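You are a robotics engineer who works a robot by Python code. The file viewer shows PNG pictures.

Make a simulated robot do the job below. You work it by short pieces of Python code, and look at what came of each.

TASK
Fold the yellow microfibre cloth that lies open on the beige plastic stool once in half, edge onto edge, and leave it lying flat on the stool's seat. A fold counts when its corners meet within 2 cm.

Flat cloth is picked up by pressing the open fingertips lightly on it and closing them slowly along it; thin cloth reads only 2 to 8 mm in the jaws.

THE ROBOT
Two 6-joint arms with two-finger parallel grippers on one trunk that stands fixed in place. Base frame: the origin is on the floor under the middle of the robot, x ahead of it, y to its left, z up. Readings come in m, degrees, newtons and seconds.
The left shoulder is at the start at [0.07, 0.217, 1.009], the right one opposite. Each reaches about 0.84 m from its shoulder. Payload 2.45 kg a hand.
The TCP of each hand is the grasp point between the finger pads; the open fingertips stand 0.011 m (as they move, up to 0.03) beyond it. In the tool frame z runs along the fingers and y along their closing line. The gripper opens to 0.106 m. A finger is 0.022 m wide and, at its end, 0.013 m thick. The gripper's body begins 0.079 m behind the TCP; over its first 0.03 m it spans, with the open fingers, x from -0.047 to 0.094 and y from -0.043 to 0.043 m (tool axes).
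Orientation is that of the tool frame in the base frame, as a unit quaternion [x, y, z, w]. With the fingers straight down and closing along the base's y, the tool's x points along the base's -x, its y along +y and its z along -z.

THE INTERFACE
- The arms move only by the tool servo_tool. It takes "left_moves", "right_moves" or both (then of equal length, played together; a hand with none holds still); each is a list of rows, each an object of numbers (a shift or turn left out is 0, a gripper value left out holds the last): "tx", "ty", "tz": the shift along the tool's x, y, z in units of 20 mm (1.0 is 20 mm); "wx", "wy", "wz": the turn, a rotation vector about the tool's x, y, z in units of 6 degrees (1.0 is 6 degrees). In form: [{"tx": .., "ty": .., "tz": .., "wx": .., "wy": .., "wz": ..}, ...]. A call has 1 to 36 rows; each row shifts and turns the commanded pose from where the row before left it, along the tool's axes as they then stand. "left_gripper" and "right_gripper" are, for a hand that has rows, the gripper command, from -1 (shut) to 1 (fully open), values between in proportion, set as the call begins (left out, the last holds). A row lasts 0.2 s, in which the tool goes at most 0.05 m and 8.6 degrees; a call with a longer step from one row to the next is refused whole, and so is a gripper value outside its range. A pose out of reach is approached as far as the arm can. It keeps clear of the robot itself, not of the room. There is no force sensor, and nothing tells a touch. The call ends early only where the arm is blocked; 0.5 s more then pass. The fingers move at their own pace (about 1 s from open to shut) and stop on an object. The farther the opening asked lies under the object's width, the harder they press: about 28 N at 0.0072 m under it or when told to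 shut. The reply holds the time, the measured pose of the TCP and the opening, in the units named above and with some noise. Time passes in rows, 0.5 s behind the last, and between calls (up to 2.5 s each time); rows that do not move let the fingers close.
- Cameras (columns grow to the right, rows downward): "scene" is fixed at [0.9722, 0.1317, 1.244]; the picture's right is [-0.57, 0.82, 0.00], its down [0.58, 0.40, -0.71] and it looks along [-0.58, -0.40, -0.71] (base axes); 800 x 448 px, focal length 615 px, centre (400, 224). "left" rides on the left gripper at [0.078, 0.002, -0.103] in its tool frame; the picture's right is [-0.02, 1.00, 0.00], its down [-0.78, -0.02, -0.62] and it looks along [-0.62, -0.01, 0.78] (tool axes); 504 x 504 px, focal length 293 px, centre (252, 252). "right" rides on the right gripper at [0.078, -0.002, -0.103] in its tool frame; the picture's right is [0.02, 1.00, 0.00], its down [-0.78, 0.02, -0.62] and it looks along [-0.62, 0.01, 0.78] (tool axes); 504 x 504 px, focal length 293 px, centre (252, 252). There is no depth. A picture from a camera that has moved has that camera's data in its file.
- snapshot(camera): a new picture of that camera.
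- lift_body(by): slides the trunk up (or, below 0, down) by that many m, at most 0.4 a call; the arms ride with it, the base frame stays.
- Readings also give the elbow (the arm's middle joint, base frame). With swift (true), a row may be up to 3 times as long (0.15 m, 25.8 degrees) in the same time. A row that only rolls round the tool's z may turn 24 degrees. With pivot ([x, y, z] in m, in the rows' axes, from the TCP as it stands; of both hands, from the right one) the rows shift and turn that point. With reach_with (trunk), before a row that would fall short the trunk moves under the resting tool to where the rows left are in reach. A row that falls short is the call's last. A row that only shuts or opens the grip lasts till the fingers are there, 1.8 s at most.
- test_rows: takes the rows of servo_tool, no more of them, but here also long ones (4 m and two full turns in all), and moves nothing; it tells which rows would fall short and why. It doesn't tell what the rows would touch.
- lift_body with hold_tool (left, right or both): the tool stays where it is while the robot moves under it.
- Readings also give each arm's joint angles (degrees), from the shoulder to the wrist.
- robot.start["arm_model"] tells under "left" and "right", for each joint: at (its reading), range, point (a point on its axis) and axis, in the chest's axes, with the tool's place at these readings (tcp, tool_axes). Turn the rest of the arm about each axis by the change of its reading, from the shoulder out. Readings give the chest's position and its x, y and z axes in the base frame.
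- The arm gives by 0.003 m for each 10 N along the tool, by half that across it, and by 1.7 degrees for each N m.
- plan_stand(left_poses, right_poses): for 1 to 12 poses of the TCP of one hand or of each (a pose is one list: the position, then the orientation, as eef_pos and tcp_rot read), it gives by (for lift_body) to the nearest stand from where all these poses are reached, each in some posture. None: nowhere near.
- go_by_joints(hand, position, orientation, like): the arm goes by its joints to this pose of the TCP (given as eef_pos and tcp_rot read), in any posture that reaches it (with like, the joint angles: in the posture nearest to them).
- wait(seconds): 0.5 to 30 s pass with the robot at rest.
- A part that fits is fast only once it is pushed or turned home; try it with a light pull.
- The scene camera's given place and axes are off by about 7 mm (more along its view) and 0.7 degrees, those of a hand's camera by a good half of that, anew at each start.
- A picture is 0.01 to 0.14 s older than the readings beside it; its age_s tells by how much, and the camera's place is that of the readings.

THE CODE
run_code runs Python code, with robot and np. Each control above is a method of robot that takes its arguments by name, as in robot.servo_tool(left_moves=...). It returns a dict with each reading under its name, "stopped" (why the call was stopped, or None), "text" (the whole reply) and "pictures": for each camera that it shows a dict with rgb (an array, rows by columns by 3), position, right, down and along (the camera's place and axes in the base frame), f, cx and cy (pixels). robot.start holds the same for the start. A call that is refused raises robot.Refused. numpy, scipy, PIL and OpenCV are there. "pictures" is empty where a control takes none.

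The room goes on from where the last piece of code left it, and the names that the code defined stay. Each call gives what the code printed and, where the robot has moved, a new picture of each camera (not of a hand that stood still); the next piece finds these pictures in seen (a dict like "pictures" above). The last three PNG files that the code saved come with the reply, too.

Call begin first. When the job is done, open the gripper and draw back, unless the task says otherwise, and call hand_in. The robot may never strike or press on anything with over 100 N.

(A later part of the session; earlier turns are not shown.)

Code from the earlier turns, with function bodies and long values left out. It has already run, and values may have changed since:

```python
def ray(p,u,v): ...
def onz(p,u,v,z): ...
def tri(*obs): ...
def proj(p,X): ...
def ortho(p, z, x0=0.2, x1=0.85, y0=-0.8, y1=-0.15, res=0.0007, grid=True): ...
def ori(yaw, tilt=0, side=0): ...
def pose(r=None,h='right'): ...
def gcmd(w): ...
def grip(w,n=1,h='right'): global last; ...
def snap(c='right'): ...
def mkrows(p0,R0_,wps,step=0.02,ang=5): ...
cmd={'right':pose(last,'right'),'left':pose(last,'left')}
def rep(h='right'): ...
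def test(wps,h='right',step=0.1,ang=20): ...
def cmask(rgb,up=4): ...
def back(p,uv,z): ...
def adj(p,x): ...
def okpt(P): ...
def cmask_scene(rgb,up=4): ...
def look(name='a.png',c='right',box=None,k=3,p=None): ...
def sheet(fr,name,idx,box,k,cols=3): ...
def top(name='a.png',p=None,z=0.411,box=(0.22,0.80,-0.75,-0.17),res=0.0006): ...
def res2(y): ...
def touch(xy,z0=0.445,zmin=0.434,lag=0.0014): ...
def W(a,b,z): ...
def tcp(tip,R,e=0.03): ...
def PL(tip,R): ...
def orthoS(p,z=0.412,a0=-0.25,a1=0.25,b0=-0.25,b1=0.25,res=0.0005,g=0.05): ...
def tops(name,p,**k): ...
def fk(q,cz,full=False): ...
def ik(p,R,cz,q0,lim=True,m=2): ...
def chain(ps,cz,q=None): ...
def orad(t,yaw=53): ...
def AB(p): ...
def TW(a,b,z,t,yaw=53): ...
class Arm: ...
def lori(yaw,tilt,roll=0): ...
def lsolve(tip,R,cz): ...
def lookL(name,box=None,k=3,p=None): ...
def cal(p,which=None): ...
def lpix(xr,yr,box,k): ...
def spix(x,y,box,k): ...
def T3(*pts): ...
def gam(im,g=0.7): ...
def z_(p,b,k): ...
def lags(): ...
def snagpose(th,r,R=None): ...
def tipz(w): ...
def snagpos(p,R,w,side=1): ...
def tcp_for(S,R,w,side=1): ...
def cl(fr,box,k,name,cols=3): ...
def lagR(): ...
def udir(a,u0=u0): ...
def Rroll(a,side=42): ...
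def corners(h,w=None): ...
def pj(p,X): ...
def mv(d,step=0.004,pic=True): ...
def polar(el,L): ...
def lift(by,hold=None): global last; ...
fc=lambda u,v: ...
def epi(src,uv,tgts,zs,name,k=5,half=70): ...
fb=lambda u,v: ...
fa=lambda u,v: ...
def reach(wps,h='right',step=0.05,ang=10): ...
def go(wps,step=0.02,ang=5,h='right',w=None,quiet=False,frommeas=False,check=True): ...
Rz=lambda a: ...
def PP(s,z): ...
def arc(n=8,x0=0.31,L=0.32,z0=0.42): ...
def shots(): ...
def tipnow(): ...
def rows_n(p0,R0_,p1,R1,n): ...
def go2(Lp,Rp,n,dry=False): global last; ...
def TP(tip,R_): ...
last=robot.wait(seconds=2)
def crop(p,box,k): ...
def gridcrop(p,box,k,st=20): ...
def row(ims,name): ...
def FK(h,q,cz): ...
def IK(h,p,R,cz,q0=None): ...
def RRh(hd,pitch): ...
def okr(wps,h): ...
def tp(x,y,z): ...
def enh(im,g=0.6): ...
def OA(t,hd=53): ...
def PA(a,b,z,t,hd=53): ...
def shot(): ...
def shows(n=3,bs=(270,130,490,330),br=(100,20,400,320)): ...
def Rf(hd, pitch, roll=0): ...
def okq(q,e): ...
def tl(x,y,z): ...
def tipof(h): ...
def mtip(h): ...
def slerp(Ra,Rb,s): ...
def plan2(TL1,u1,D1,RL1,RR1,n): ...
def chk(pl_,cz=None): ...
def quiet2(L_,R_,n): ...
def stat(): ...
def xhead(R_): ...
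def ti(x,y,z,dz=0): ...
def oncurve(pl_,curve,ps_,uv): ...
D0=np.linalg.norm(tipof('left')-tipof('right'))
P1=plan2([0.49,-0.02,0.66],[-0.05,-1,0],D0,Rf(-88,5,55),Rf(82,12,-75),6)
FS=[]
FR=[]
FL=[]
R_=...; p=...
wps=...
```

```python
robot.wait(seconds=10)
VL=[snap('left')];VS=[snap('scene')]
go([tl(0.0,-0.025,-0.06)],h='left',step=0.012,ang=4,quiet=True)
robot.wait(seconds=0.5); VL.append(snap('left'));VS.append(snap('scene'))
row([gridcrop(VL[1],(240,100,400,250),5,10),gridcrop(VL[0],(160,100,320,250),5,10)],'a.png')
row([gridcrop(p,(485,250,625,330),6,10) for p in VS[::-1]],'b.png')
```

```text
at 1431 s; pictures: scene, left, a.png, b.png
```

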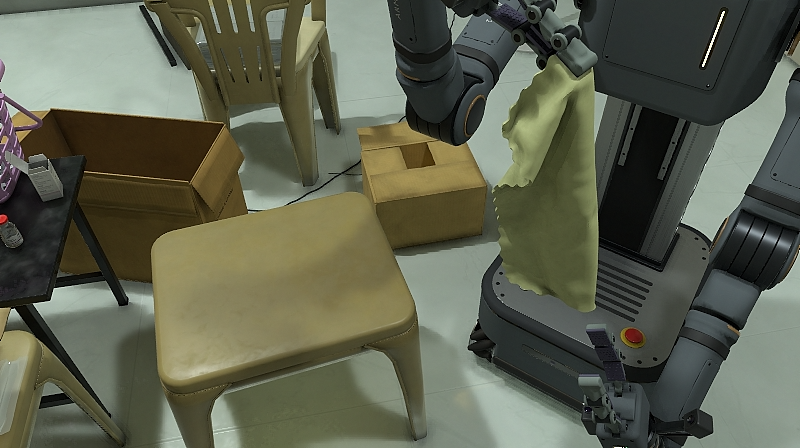

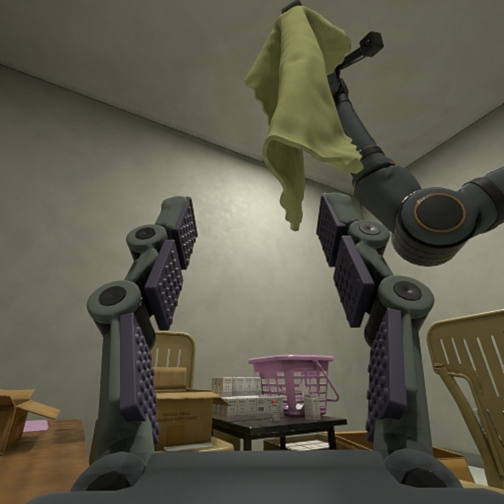

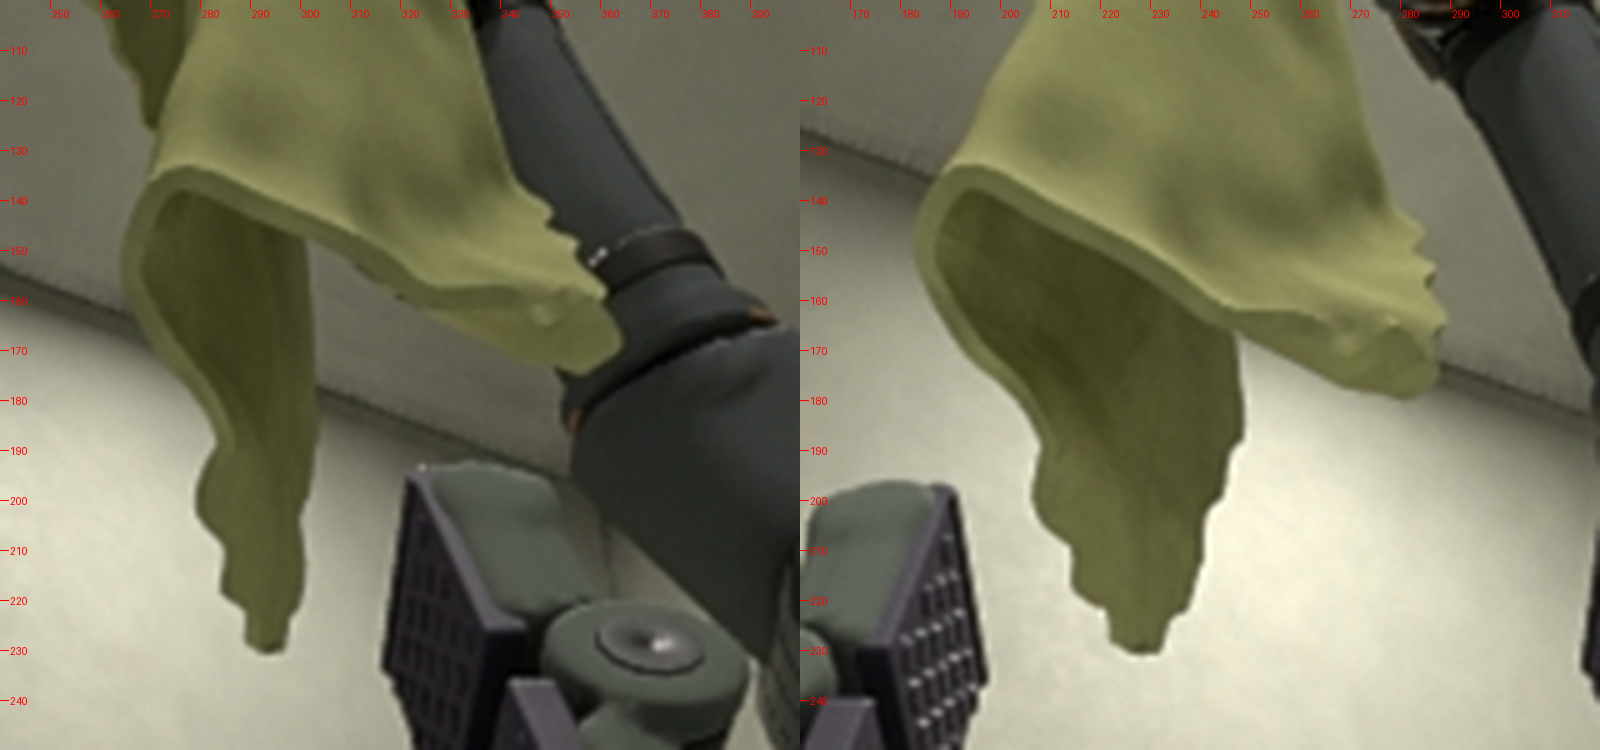

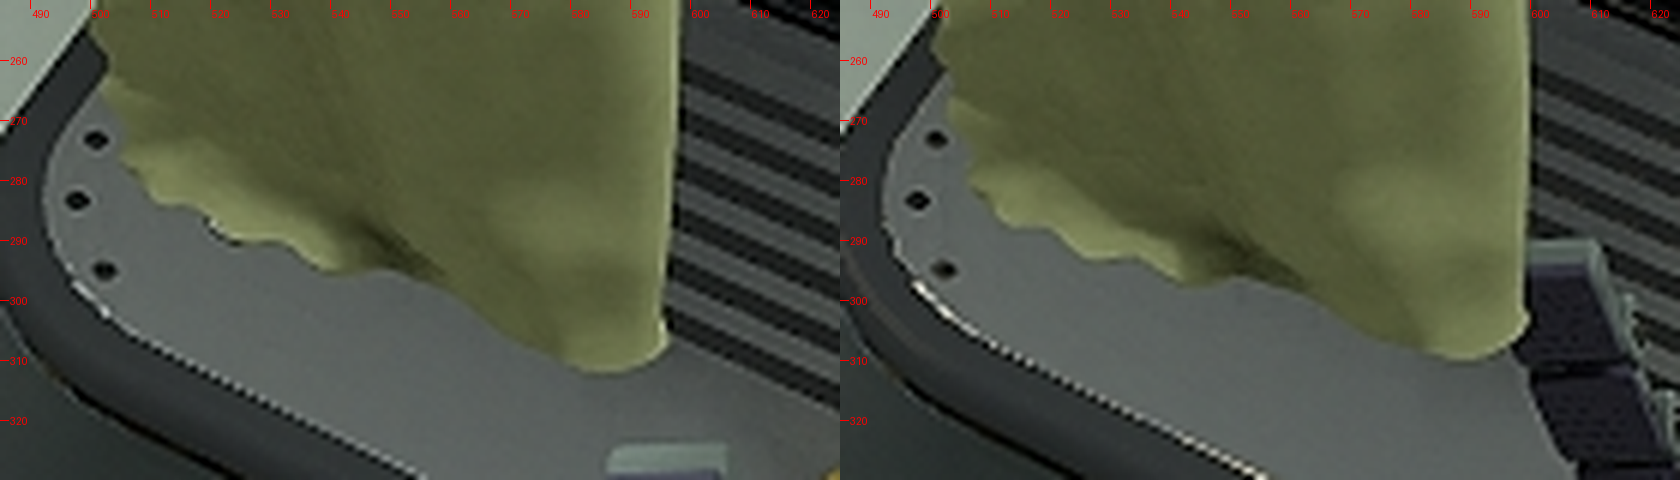

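```python
pts={'K4':[(293,230),(227,230)],'s1':[(284,218),(215,218)],'s2':[(279,201),(207,201)],'n':[(285,188),(210,188)],'s3':[(275,171),(197,172)],'s4':[(266,152),(185,148)],'apex':[(277,135),(194,135)],'w1':[(300,145),(216,147)],'w2':[(323,159),(243,162)],'w3':[(347,161),(267,167)],'K3':[(362,166),(285,172)]}
E4={};prev=None;L=0
for k,(b,c) in pts.items():
    X_,rs=tri((VL[1],*b),(VL[0],*c)); E4[k]=X_
    if prev is not None: L+=np.linalg.norm(X_-prev)
    prev=X_
    print(k,X_.round(4),np.round(rs[0],4),'L',round(L,3), pj(cal(VS[1],'scene'),X_).round(0))
import matplotlib; 
```

```text
K4 [ 0.5148 -0.003   0.6922] 0.0003 L 0 [[529. 289.]]
s1 [0.5194 0.0123 0.6961] 0.0003 L 0.016 [[540. 295.]]
s2 [0.5202 0.0267 0.7034] 0.0004 L 0.033 [[552. 297.]]
n [0.5135 0.0365 0.7073] 0.0004 L 0.045 [[563. 295.]]
s3 [0.5179 0.05   0.7132] 0.0002 L 0.06 [[574. 299.]]
s4 [0.5209 0.0634 0.7218] 0.0019 L 0.077 [[587. 302.]]
apex [0.5119 0.0685 0.7279] 0.0006 L 0.089 [[596. 295.]]
w1 [0.4978 0.0633 0.7191] 0.0001 L 0.106 [[594. 289.]]
w2 [0.4842 0.0471 0.7169] 0.0006 L 0.127 [[584. 276.]]
w3 [0.4684 0.0415 0.7144] 0.0017 L 0.144 [[584. 267.]]
K3 [0.4577 0.03   0.7165] 0.0018 L 0.16 [[579. 256.]]
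Traceback (most recent call last):
  File "code208", line 8, in <module>
    import matplotlib;
    ^^^^^^^^^^^^^^^^^
ModuleNotFoundError: No module named 'matplotlib'
at 1431 s; pictures: none, as the robot has not moved
```

```python
c1=[(293,230),(284,218),(279,201),(285,188),(275,171),(266,152),(269,141),(277,135),(288,139)]
c0=[(227,230),(215,218),(207,201),(210,188),(197,172),(185,148),(187,140),(194,135),(204,140)]
for pl_,cv,ps_,uvs in [(VL[1],c1,VS[1],[(512,283),(540,296),(560,299),(578,310),(586,312),(596,306)]),(VL[0],c0,VS[0],[(513,287),(543,298),(563,299),(580,308),(590,310),(600,303)])]:
    for uv in uvs:
        b=oncurve(pl_,cv,cal(ps_,'scene'),uv); print(uv,b[1].round(4),b[2].round(0),round(b[0],4))
```

```text
(512, 283) [ 0.5193 -0.0208  0.6993] [293. 230.] 0.003
(540, 296) [0.5186 0.0128 0.6941] [285. 219.] 0.0
(560, 299) [0.5166 0.0348 0.7019] [282. 196.] 0.0001
(578, 310) [0.5112 0.0561 0.6914] [284. 189.] 0.0001
(586, 312) [0.5138 0.0652 0.6972] [277. 175.] 0.0
(596, 306) [0.5169 0.0734 0.7172] [269. 143.] 0.0
(513, 287) [ 0.5338 -0.0144  0.7115] [215. 218.] 0.003
(543, 298) [0.5179 0.0166 0.6933] [215. 218.] 0.0007
(563, 299) [0.5141 0.0375 0.7012] [208. 195.] 0.0
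(580, 308) [0.5046 0.0564 0.6879] [209. 193.] 0.0
(590, 310) [0.5046 0.0673 0.6923] [202. 178.] 0.0
(600, 303) [0.5116 0.0757 0.7184] [188. 139.] 0.0
at 1431 s; pictures: none, as the robot has not moved
```

```python
S5=np.array([0.5105,0.0625,0.713])
Rid=Rf(-125,-77,0); print(Rid.as_matrix().round(2))
cands=[]
for hd in [-80,-90,-100,-110,-120]:
    for pit in [-58,-62,-66,-70,-74]:
        Rb=Rf(hd,pit,0)
        ro=min(range(-60,10,2),key=lambda r_:(Rf(hd,pit,r_)*Rid.inv()).magnitude())
        RLg=Rf(hd,pit,ro); ok=True
        for d in [-0.03,0.026]:
            q,e,P=IK('left',*tl(0,0,d),0.889,np.array([18,-6,0,50,148,-100,100.])); ok&=okq(q,e) and q[1]>-9.5
        if ok: cands.append((round(np.degrees((RLg*Rid.inv()).magnitude())),hd,pit,ro,q.round(0).tolist()))
for c in sorted(cands)[:6]: print(c)
```

```text
[[ 0.56 -0.82 -0.13]
 [ 0.8   0.57 -0.18]
 [ 0.22  0.    0.97]]
(14, -80, -70, -44, [20.0, -9.0, 0.0, 53.0, 152.0, -100.0, 114.0])
(17, -80, -66, -44, [18.0, -8.0, 0.0, 57.0, 149.0, -97.0, 115.0])
(19, -90, -62, -34, [21.0, -6.0, 0.0, 54.0, 146.0, -101.0, 114.0])
(21, -80, -62, -42, [17.0, -6.0, 0.0, 61.0, 147.0, -95.0, 115.0])
(23, -90, -58, -32, [21.0, -4.0, 0.0, 57.0, 143.0, -99.0, 113.0])
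(24, -80, -58, -42, [16.0, -5.0, 0.0, 64.0, 144.0, -92.0, 116.0])
at 1431 s; pictures: none, as the robot has not moved
```

```python
RLg=Rf(-80,-69,-44)
t=reach([tl(0,0,-0.035),tl(0,0,0.026)],'left'); print(t)
if 'every' in t:
    go([tl(0,0,-0.04)],h='left',step=0.01,ang=4,quiet=True,w=0.05)
    fr=[];fs=[]
    for z in [-0.015,0.005,0.02]:
        go([tl(0,0,z)],h='left',step=0.005,quiet=True); robot.wait(seconds=0.5); fr.append(snap('left')); fs.append(snap('scene'))
    rep('left')
    row([gridcrop(p,(170,110,350,330),3,10) for p in fr],'a.png')
    row([gridcrop(p,(500,240,640,360),4,10) for p in fs],'b.png')
```

```text
every row is in reach
left pos [0.5087 0.0669 0.7073] err [-1.1777  0.8708  3.6358] rot err [-0.2  0.1  0.3] w 0.0499 J [18.6, -8.6, 0.0, 55.7, 151.4, -99.1, 114.3] elb [0.1922, 0.175, 0.619] chest 0.8893 stop None
at 1440 s; pictures: scene, left, a.png, b.png
```

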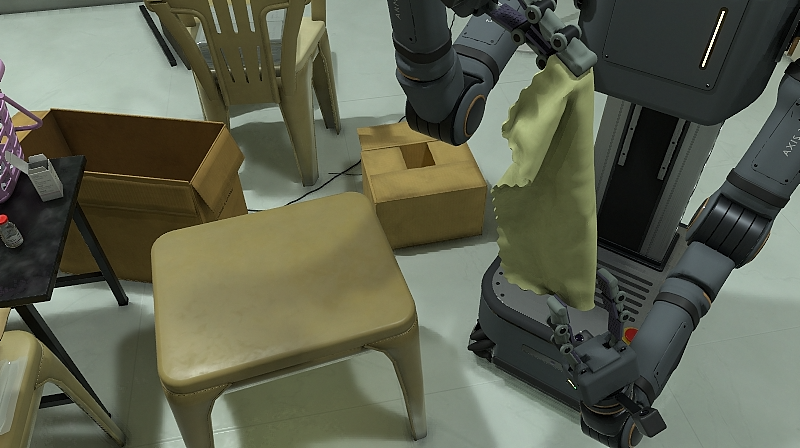

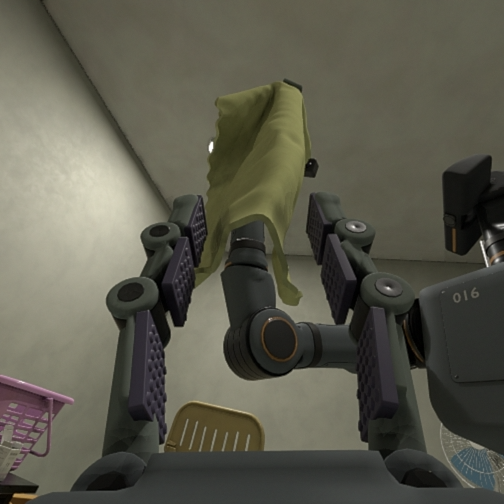

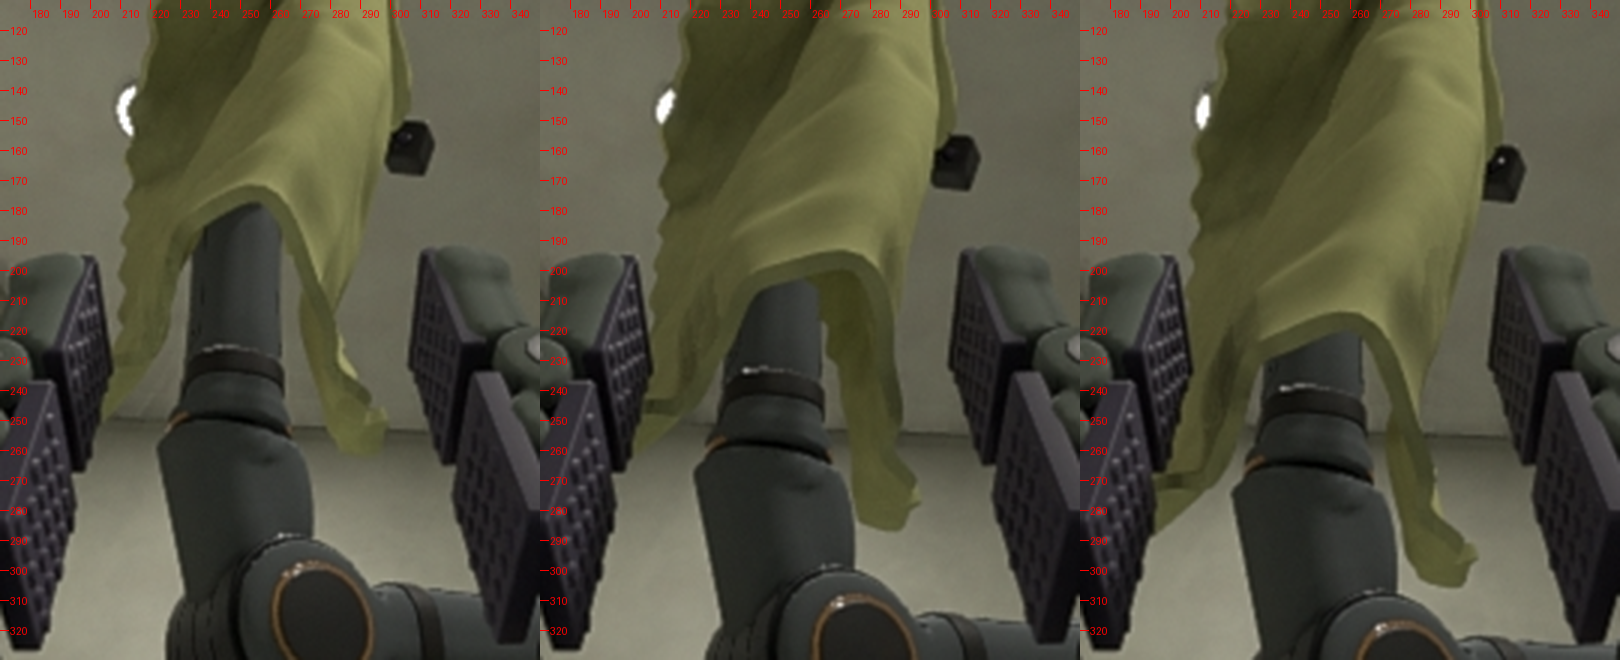

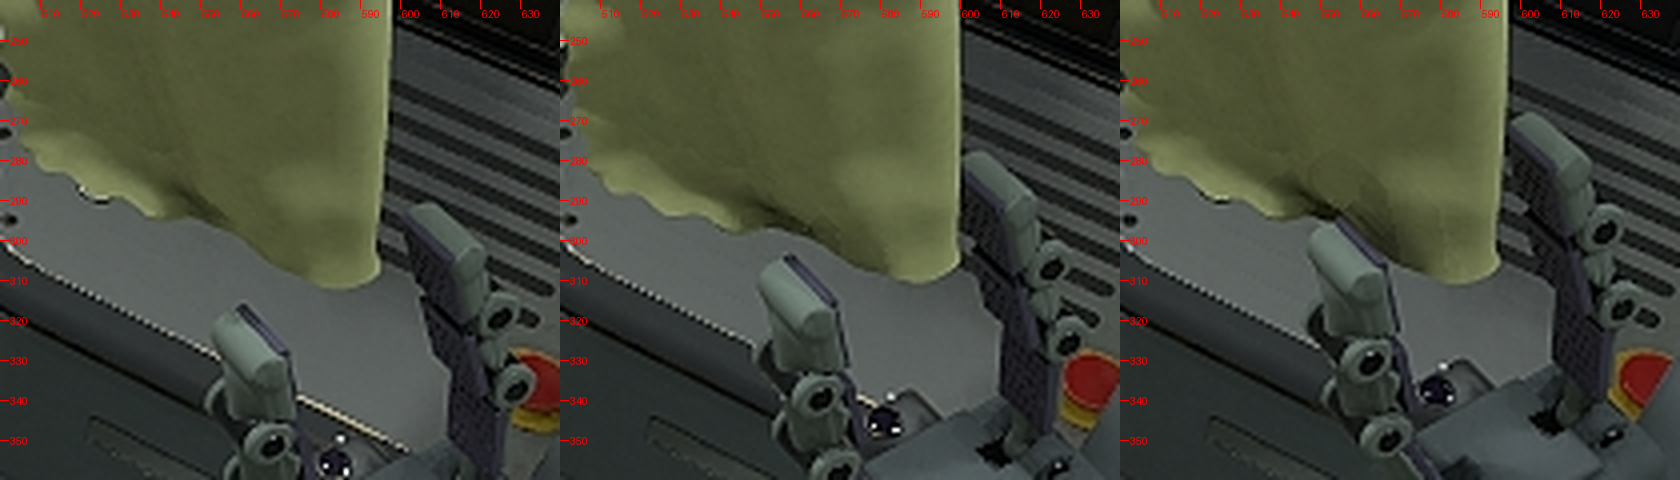

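```python
go([tl(0.003,-0.003,0.024)],h='left',step=0.003,quiet=True)
fr=[];fs=[]
for w in [0.034,0.022,0.013]:
    grip(w,2,'left'); fr.append(snap('left')); fs.append(snap('scene')); print(last['left_gripper_width'])
row([gridcrop(p,(170,130,350,350),3,10) for p in fr],'a.png')
row([gridcrop(p,(500,220,640,360),4,10) for p in fs],'b.png')
```

```text
0.0334
0.0205
0.0106
at 1453 s; pictures: scene, left, a.png, b.png
```

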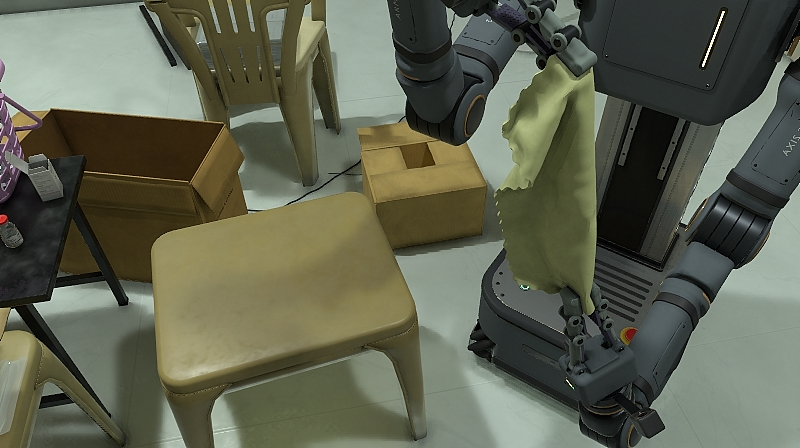

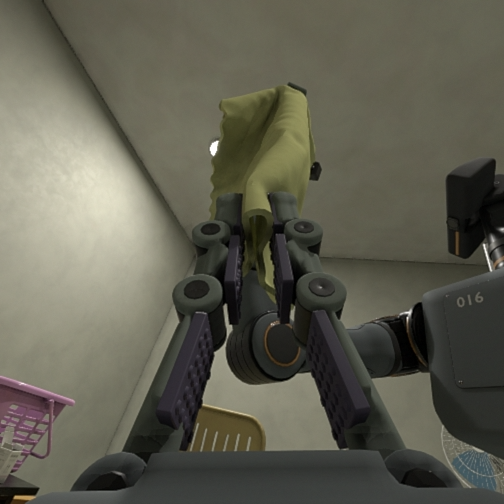

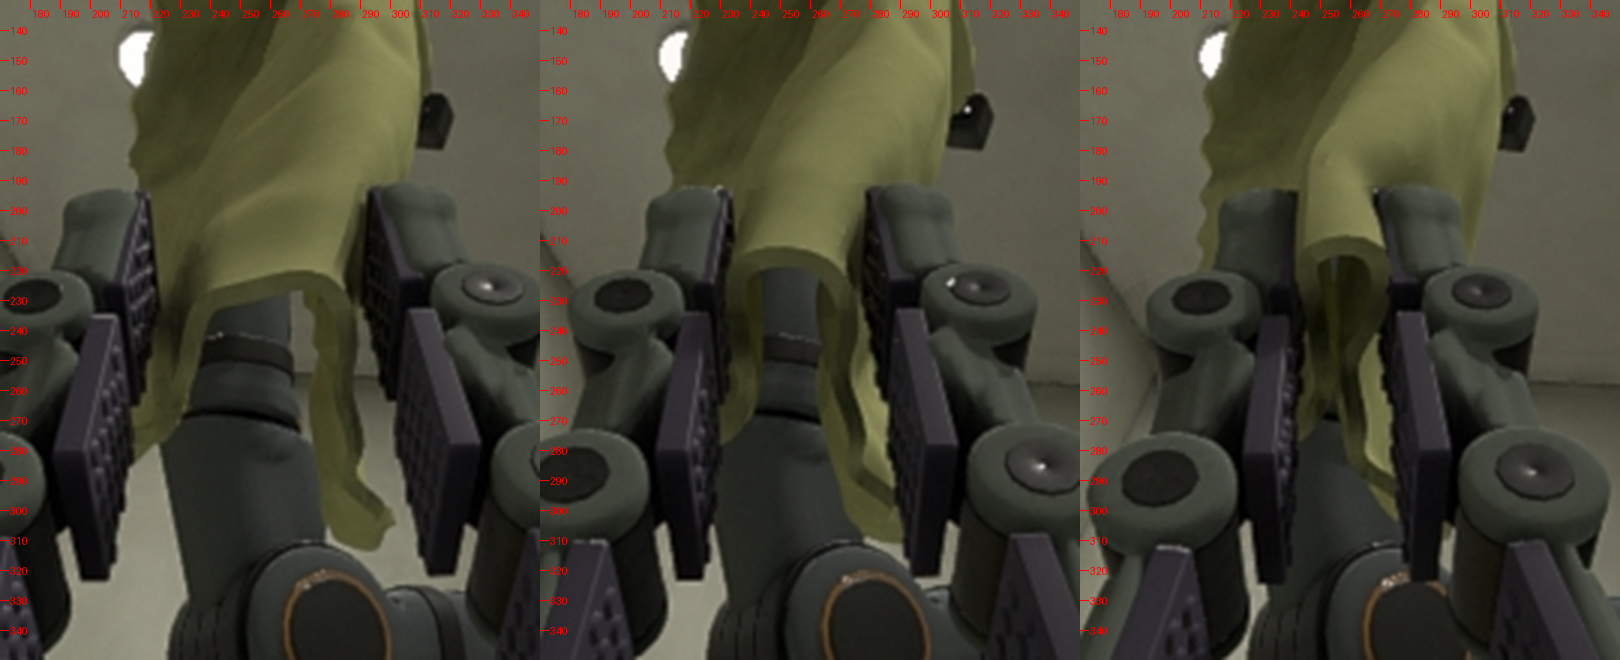

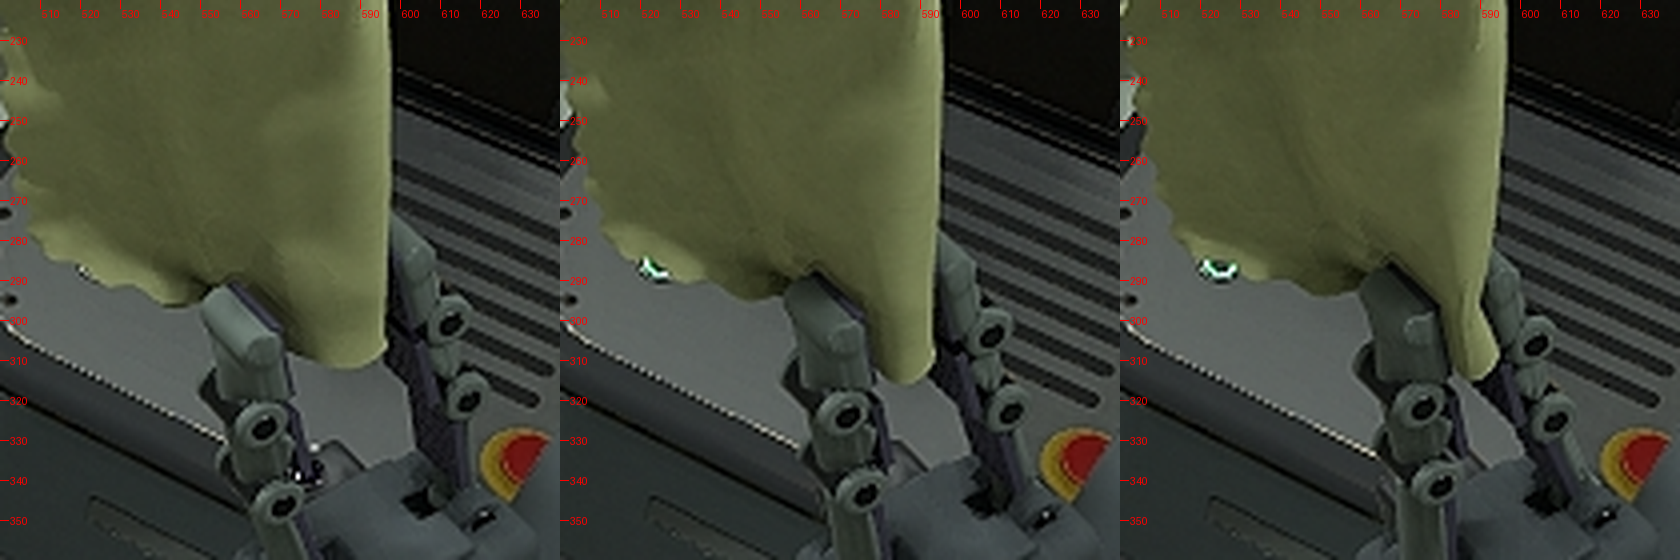

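```python
ws=[]
for w in [0.007,0.0]:
    grip(w,2,'left'); ws.append(last['left_gripper_width'])
for k in range(4):
    r=robot.wait(seconds=0.5); ws.append(r['left_gripper_width'])
print(ws); shot(); stat()
row([gridcrop(FL[-1],(170,130,350,350),3,10),gridcrop(FS[-1],(480,200,640,360),4,10)],'a.png')
```

```text
[0.0054, 0.002, 0.0043, 0.0023, 0.0049, 0.0049]
D 0.2385 cmdD 0.2367 w 0.002 0.0023 None
at 1458 s; pictures: scene, left, a.png
```

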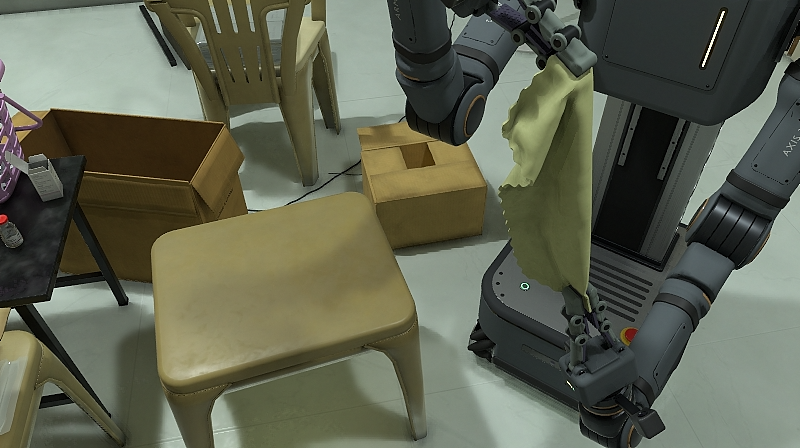

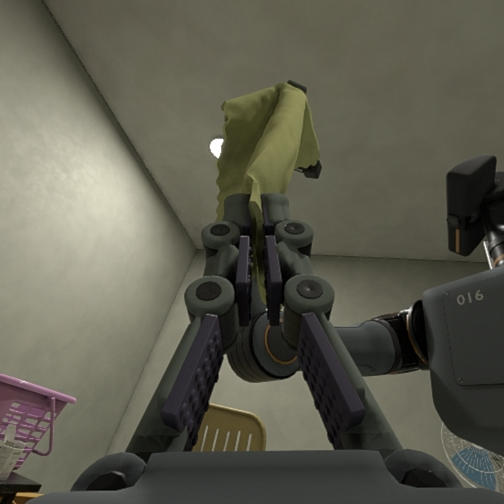

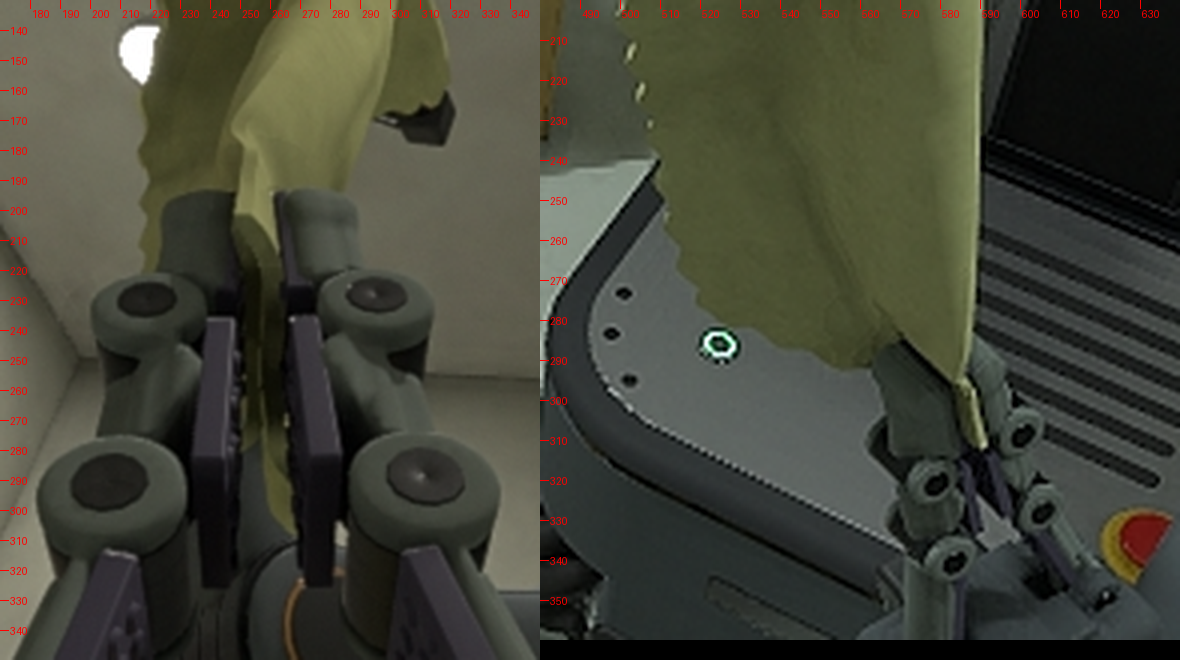

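```python
def watch(n=6):
    ws=[]
    for k in range(n):
        r=robot.wait(seconds=0.5); ws.append(r['left_gripper_width'])
    return ws
grip(0.010,2,'left'); print(last['left_gripper_width'],last['clock'])
grip(0.003,2,'left'); print(last['left_gripper_width'],last['clock']); print(watch()); shot()
row([gridcrop(FL[-1],(170,130,350,350),3,10),gridcrop(FS[-1],(480,200,640,360),4,10)],'a.png')
print(gcmd(0.003),gcmd(0.0),gcmd(0.01))
```

```text
0.009 1461.5
0.0032 1462.5
[0.0032, 0.0032, 0.0032, 0.0032, 0.0032, 0.0032]
-0.9433962264150944 -1.0 -0.8113207547169812
at 1466 s; pictures: scene, a.png
```

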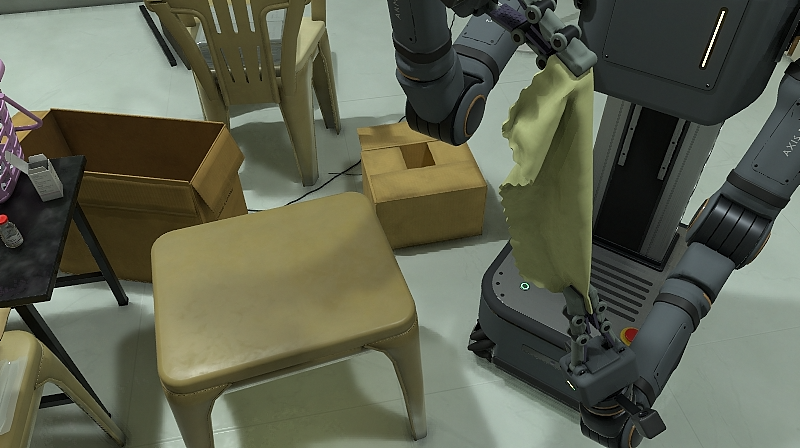

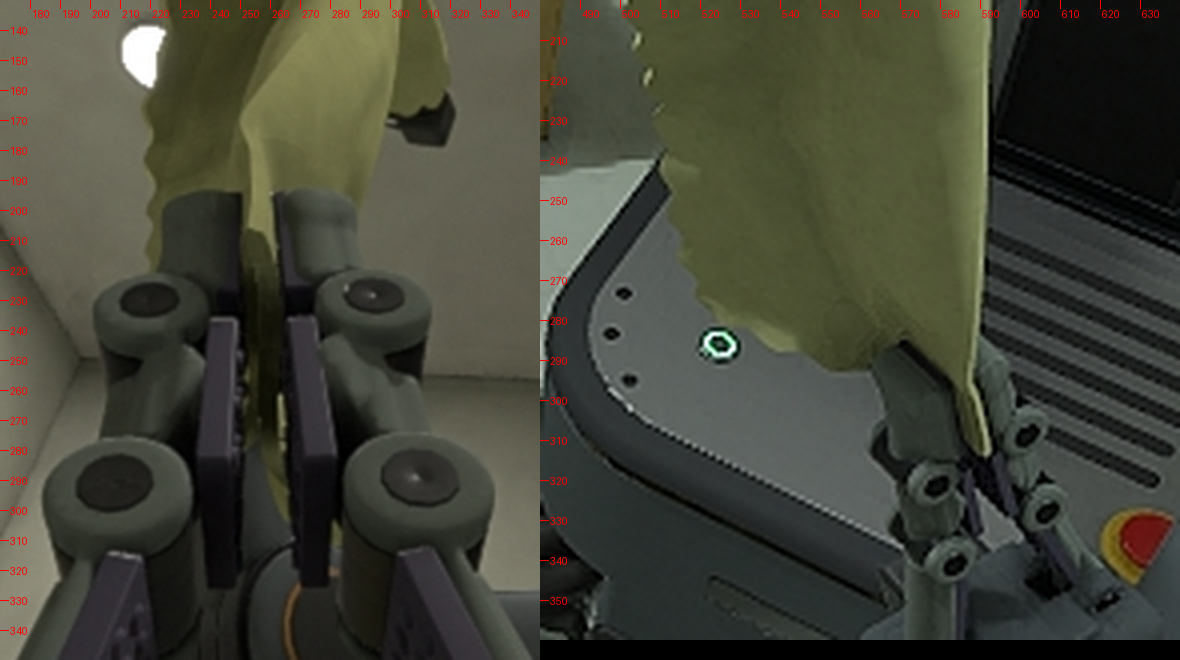

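```python
grip(0.009,2,'left'); print(last['left_gripper_width'],last['clock'])
grip(0.0018,2,'left'); print(last['left_gripper_width'],last['clock']); print(watch()); shot()
row([gridcrop(FL[-1],(170,130,350,350),3,10),gridcrop(FS[-1],(480,200,640,360),4,10)],'a.png')
```

```text
0.009 1466.5
0.0039 1467.8
[0.003, 0.003, 0.0035, 0.0024, 0.0033, 0.0039]
at 1472 s; pictures: scene, a.png
```

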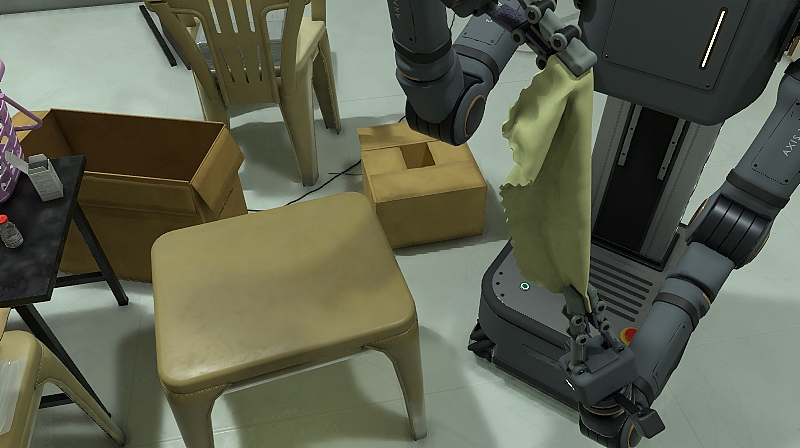

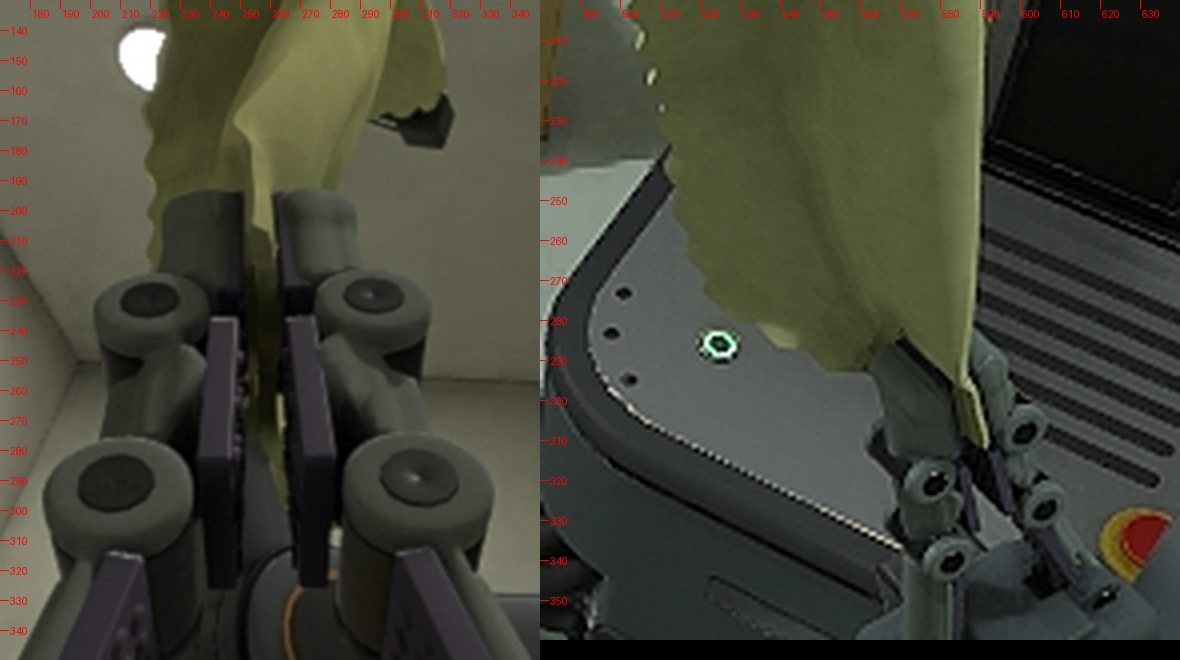

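```python
grip(0.009,2,'left'); grip(0.003,2,'left'); print(last['left_gripper_width'],watch(3))
p,R_=cmd['right']; go([(p+np.array([0,0,-0.005]),R_)],quiet=True,step=0.004)
D0=np.linalg.norm(tipof('left')-tipof('right'))
P1=plan2([0.49,-0.02,0.66],[-0.05,-1,0],D0,Rf(-90,3,-5),Rf(84,10,-80),6); chk(P1)
for L_,R_ in P1:
    quiet2(L_,R_,8); stat()
FS=[];FR=[];FL=[]; shot()
row([gridcrop(FS[-1],(320,160,560,360),3),gridcrop(FR[-1],(80,30,340,320),2),gridcrop(FL[-1],(180,0,380,300),2)],'a.png')
```

```text
0.0029 [0.0036, 0.0036, 0.0036]
True [  22.   -5.    0.   53.  142. -101.  110.] True [  53.   16.    0.  106.   88. -104.   75.]
True [ 21.  -2.   0.  58. 133. -99. 107.] True [ 42.  32.   0. 106. 103. -94.  66.]
True [ 20.   1.   0.  65. 124. -96. 106.] True [ 30.  47.   0. 104. 117. -86.  51.]
True [ 18.   2.   0.  74. 114. -93. 107.] True [ 19.  54.   0.  99. 127. -83.  36.]
True [ 16.   3.   0.  83. 102. -91. 109.] True [ 12.  54.   0.  91. 130. -85.  24.]
True [ 14.   2.   0.  92.  89. -91. 112.] True [ 10.  48.   0.  81. 127. -91.  14.]
D 0.2314 cmdD 0.2318 w 0.0036 0.0023 None
D 0.2327 cmdD 0.2318 w 0.0036 0.0023 None
D 0.2341 cmdD 0.2318 w 0.0036 0.0023 None
D 0.2336 cmdD 0.2318 w 0.0036 0.0023 None
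D 0.233 cmdD 0.2318 w 0.0036 0.0023 None
D 0.2338 cmdD 0.2318 w 0.0036 0.0023 None
at 1494 s; pictures: scene, right, left, a.png
```

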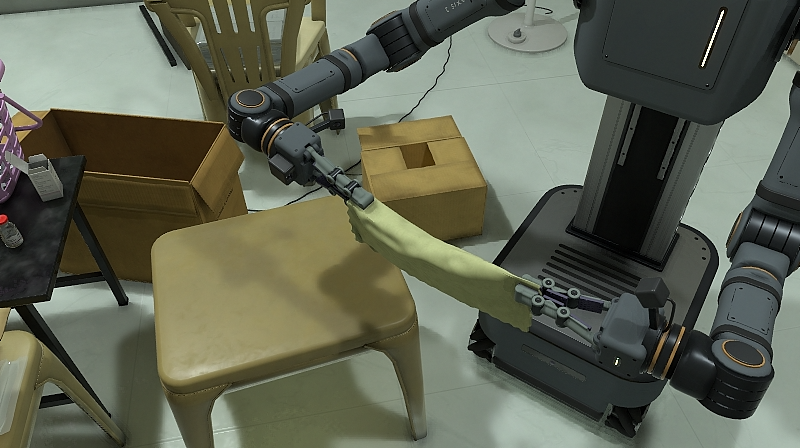

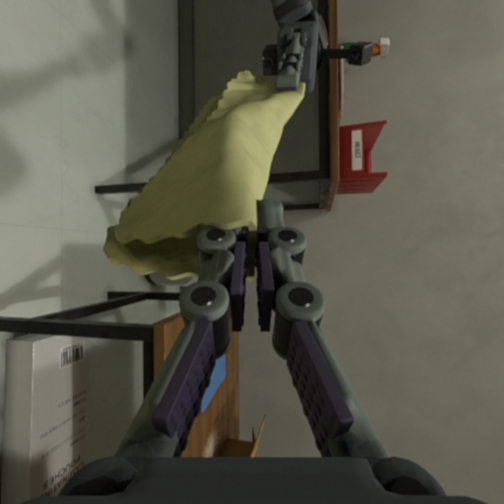

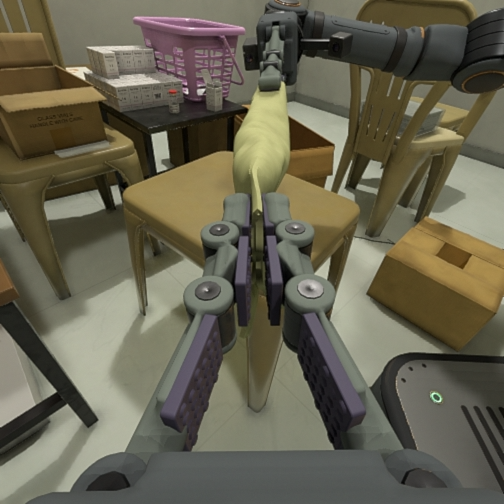

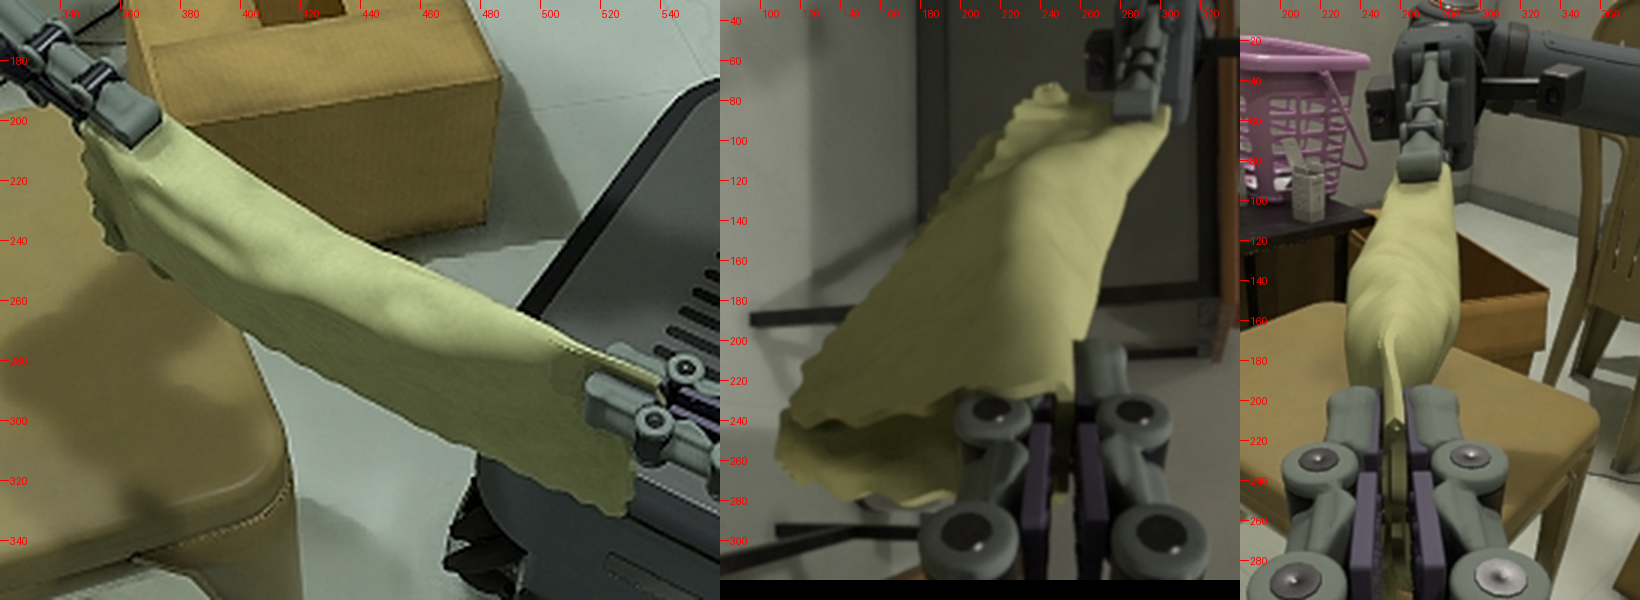

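```python
def PT(tip,R_): return (np.array(tip,float)-R_.apply([0,0,0.03]),R_)
for czz in [0.80,0.86,0.92,0.98]:
    s=f'cz{czz}: '
    for (a,b,hd) in [(-0.10,0.06,88),(-0.09,-0.02,72),(-0.08,-0.08,62),(-0.08,-0.135,55),(-0.03,-0.12,68)]:
        best=None
        for pit in range(5,91,5):
            q,e,P=IK('right',*PT(W(a,b,0.44),Rf(hd,pit,-30)),czz,np.array([0,45,0,60,120,-100,50.]))
            if okq(q,e): best=pit;break
        s+=f' ({a},{b},{hd}):{best} {q.round(0)[[1,2+1,4,5]] if best else ""}'
    print(s)
for czz in [0.78,0.82,0.86,0.90]:
    s=f'L cz{czz}: '
    for x,hd in [(0.45,-100),(0.47,-95),(0.49,-90),(0.51,-90)]:
        best=None
        for y in np.arange(-0.14,-0.03,0.005):
            q,e,P=IK('left',*PT((x,y,0.43),Rf(hd,0,-75)),czz,np.array([15,-9,0,55,82,-88,145.]))
            if okq(q,e): best=round(y,3);break
        s+=f' ({x},{hd}):{best} J7 {q[6]:.0f} J4 {q[3]:.0f}'
    print(s)
```

```text
cz0.8:  (-0.1,0.06,88):20 [  41.   45.  101. -110.] (-0.09,-0.02,72):5 [  47.   27.  122. -113.] (-0.08,-0.08,62):5 [  52.   26.  134. -110.] (-0.08,-0.135,55):10 [  59.   34.  149. -102.] (-0.03,-0.12,68):35 [  60.   34.  107. -102.]
cz0.86:  (-0.1,0.06,88):25 [  37.   33.   89. -108.] (-0.09,-0.02,72):20 [  47.   36.  113. -101.] (-0.08,-0.08,62):20 [ 53.  35. 127. -97.] (-0.08,-0.135,55):20 [ 56.  30. 135. -97.] (-0.03,-0.12,68):40 [ 54.  23.  93. -99.]
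cz0.92:  (-0.1,0.06,88):35 [  35.   33.   79. -100.] (-0.09,-0.02,72):30 [ 44.  34. 102. -94.] (-0.08,-0.08,62):30 [ 49.  32. 114. -90.] (-0.08,-0.135,55):30 [ 52.  27. 122. -90.] (-0.03,-0.12,68):50 [ 51.  28.  86. -90.]
cz0.98:  (-0.1,0.06,88):45 [ 31.  31.  69. -90.] (-0.09,-0.02,72):40 [ 40.  30.  90. -86.] (-0.08,-0.08,62):40 [ 45.  28. 101. -83.] (-0.08,-0.135,55):40 [ 48.  20. 108. -83.] (-0.03,-0.12,68):60 [ 46.  28.  75. -80.]
L cz0.78:  (0.45,-100):-0.105 J7 156 J4 65 (0.47,-95):-0.105 J7 157 J4 65 (0.49,-90):-0.105 J7 157 J4 66 (0.51,-90):-0.11 J7 155 J4 59
L cz0.82:  (0.45,-100):-0.115 J7 148 J4 52 (0.47,-95):-0.115 J7 148 J4 53 (0.49,-90):-0.115 J7 148 J4 54 (0.51,-90):-0.12 J7 145 J4 45
L cz0.86:  (0.45,-100):-0.125 J7 136 J4 32 (0.47,-95):-0.13 J7 136 J4 33 (0.49,-90):-0.13 J7 136 J4 34 (0.51,-90):-0.12 J7 128 J4 15
L cz0.9:  (0.45,-100):None J7 122 J4 11 (0.47,-95):None J7 122 J4 11 (0.49,-90):None J7 122 J4 11 (0.51,-90):None J7 123 J4 11
at 1494 s; pictures: none, as the robot has not moved
```

```python
lift(-0.058)
def move2(TL,TR,RL_,RR_,D=0.233,n=3,k=8,dry=False):
    u=np.array(TR)-np.array(TL); P=plan2(TL,u,D,RL_,RR_,n)
    if dry: chk(P); return
    for L_,R_ in P: quiet2(L_,R_,k)
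    stat()
move2([0.42,-0.09,0.525],[0.39,-0.32,0.525],Rf(-96,3,-5),Rf(83,18,-78),dry=True)
move2([0.42,-0.09,0.525],[0.39,-0.32,0.525],Rf(-96,3,-5),Rf(83,18,-78))
rep('left');rep('right'); print(mtip('left'),mtip('right'))
FS=[];FR=[];FL=[]; shot()
row([gridcrop(FS[-1],(280,160,540,380),3),gridcrop(FR[-1],(80,30,340,320),2),gridcrop(FL[-1],(180,0,380,300),2)],'a.png')
```

```text
lifted -0.05799999999999994 None
left pos [0.4897 0.01   0.6072] err [-0.3     0.0411  3.6299] rot err [-0.5  0.3  0.8] w 0.0036 J [13.6, 1.9, 0.0, 93.8, 89.4, -90.0, 112.6] elb [0.169, 0.2252, 0.5509] chest 0.8323 stop None
right pos [ 0.4723 -0.2831  0.6129] err [-3.0367 -2.2157  5.6906] rot err [-0.1 -0.3  0.3] w 0.0023 J [8.9, 49.8, 0.0, 83.1, 129.0, -90.1, 14.0] elb [0.1297, -0.442, 0.647] chest 0.8323 stop None
True [ 11.  -3.   0.  92.  85. -93. 108.] True [  2.  54.   0.  83. 132. -89.   9.]
True [  7.  -7.   0.  91.  81. -95. 104.] True [ -7.  61.   0.  83. 137. -87.   2.]
False [  4. -11.   0.  90.  77. -96.  99.] True [-17.  68.   0.  83. 143. -84.  -6.]
Traceback (most recent call last):
  File "code218", line 8, in <module>
    move2([0.42,-0.09,0.525],[0.39,-0.32,0.525],Rf(-96,3,-5),Rf(83,18,-78))
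    ~~~~~^^^^^^^^^^^^^^^^^^^^^^^^^^^^^^^^^^^^^^^^^^^^^^^^^^^^^^^^^^^^^^^^^^
  File "code218", line 5, in move2
    for L_,R_ in P: quiet2(L_,R_,k)
                    ~~~~~~^^^^^^^^^
  File "code186", line 2, in quiet2
    with contextlib.redirect_stdout(io.StringIO()): go2(L_,R_,n)
                                                    ~~~^^^^^^^^^
  File "code129", line 15, in go2
    if 'every row is in reach' not in t: raise RuntimeError(t)
                                         ^^^^^^^^^^^^^^^^^^^^^
RuntimeError: left hand would fall short: row 7, 8 (row 7: the arm would meet the robot's body; short by 0.004 m and 0.0 degrees; the last pose is in reach with the trunk moved by 0.05 m; with reach_with the robot looks for a place from which the rows are in reach)
at 1501 s; pictures: scene, right, left
```

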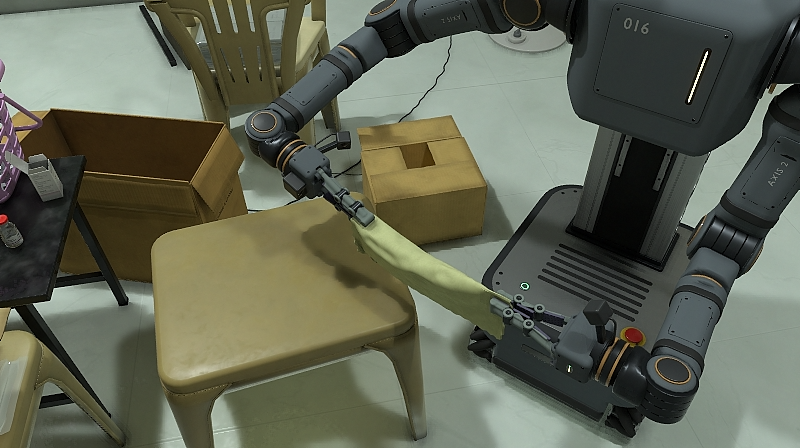

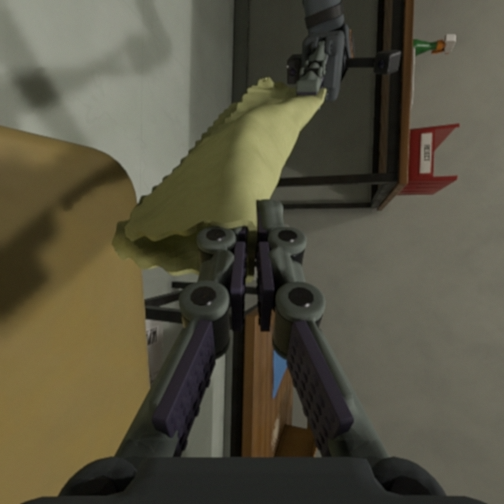

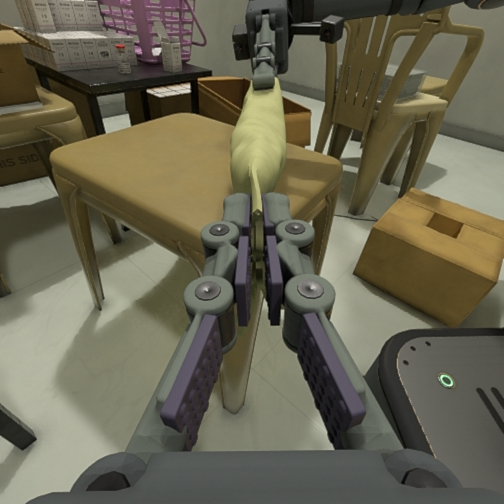

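```python
print(tipof('left'),tipof('right'))
def seg(TL,TR,RL_,RR_,D=0.233):
    TL=np.array(TL,float);u=np.array(TR)-TL; TR=TL+u/np.linalg.norm(u)*D
    return (PT(TL,RL_),PT(TR,RR_))
LAY=[seg([0.435,-0.08,0.52],[0.40,-0.31,0.52],Rf(-97,2,-8),Rf(82,19,-76)),
     seg([0.44,-0.087,0.495],[0.405,-0.317,0.492],Rf(-97,2,-15),Rf(82,20,-72)),
     seg([0.465,-0.098,0.475],[0.445,-0.33,0.473],Rf(-95,1,-40),Rf(84,22,-58)),
     seg([0.483,-0.106,0.45],[0.473,-0.339,0.452],Rf(-92,0,-60),Rf(86,24,-43)),
     seg([0.497,-0.112,0.428],[0.492,-0.345,0.437],Rf(-91,0,-78),Rf(87,26,-30))]
chk(LAY)
```

```text
[ 0.4433 -0.0667  0.5507] [ 0.4194 -0.298   0.5507]
True [  8.  -8.   0.  84.  80. -96. 100.] True [-15.  65.   0.  84. 139. -82.  -1.]
True [ 10.  -9.   0.  77.  79. -95. 102.] True [ -9.  58.   0.  79. 130. -87.   3.]
True [ 15.  -9.   0.  67.  80. -91. 122.] True [  9.  47.   0.  63. 113. -99.  18.]
True [ 18.  -9.   0.  56.  82. -87. 135.] True [  23.   40.    0.   47.   98. -106.   27.]
True [ 24.  -9.   0.  44.  84. -85. 146.] True [  34.   37.    0.   32.   87. -108.   33.]
at 1501 s; pictures: none, as the robot has not moved
```

```python
FS=[];FR=[];FL=[]
for i,(L_,R_) in enumerate(LAY[:4]):
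    quiet2(L_,R_,9); stat(); print(mtip('left').round(3),mtip('right').round(3))
    if i>0: shot()
row([gridcrop(p,(290,210,520,390),3) for p in FS[-2:]],'a.png')
row([gridcrop(p,(80,30,340,320),2) for p in FR],'b.png')
row([gridcrop(p,(120,40,400,340),2) for p in FL],'c.png')
```

```text
D 0.2339 cmdD 0.233 w 0.0036 0.0023 None
[ 0.432 -0.082  0.525] [ 0.398 -0.313  0.525]
D 0.2362 cmdD 0.233 w 0.0036 0.0023 None
[ 0.44  -0.087  0.499] [ 0.403 -0.321  0.498]
D 0.236 cmdD 0.233 w 0.0036 0.0023 None
[ 0.464 -0.099  0.48 ] [ 0.444 -0.334  0.478]
D 0.2345 cmdD 0.233 w 0.0036 0.0023 None
[ 0.483 -0.107  0.454] [ 0.47  -0.341  0.457]
at 1511 s; pictures: scene, right, left, a.png, b.png, c.png
```

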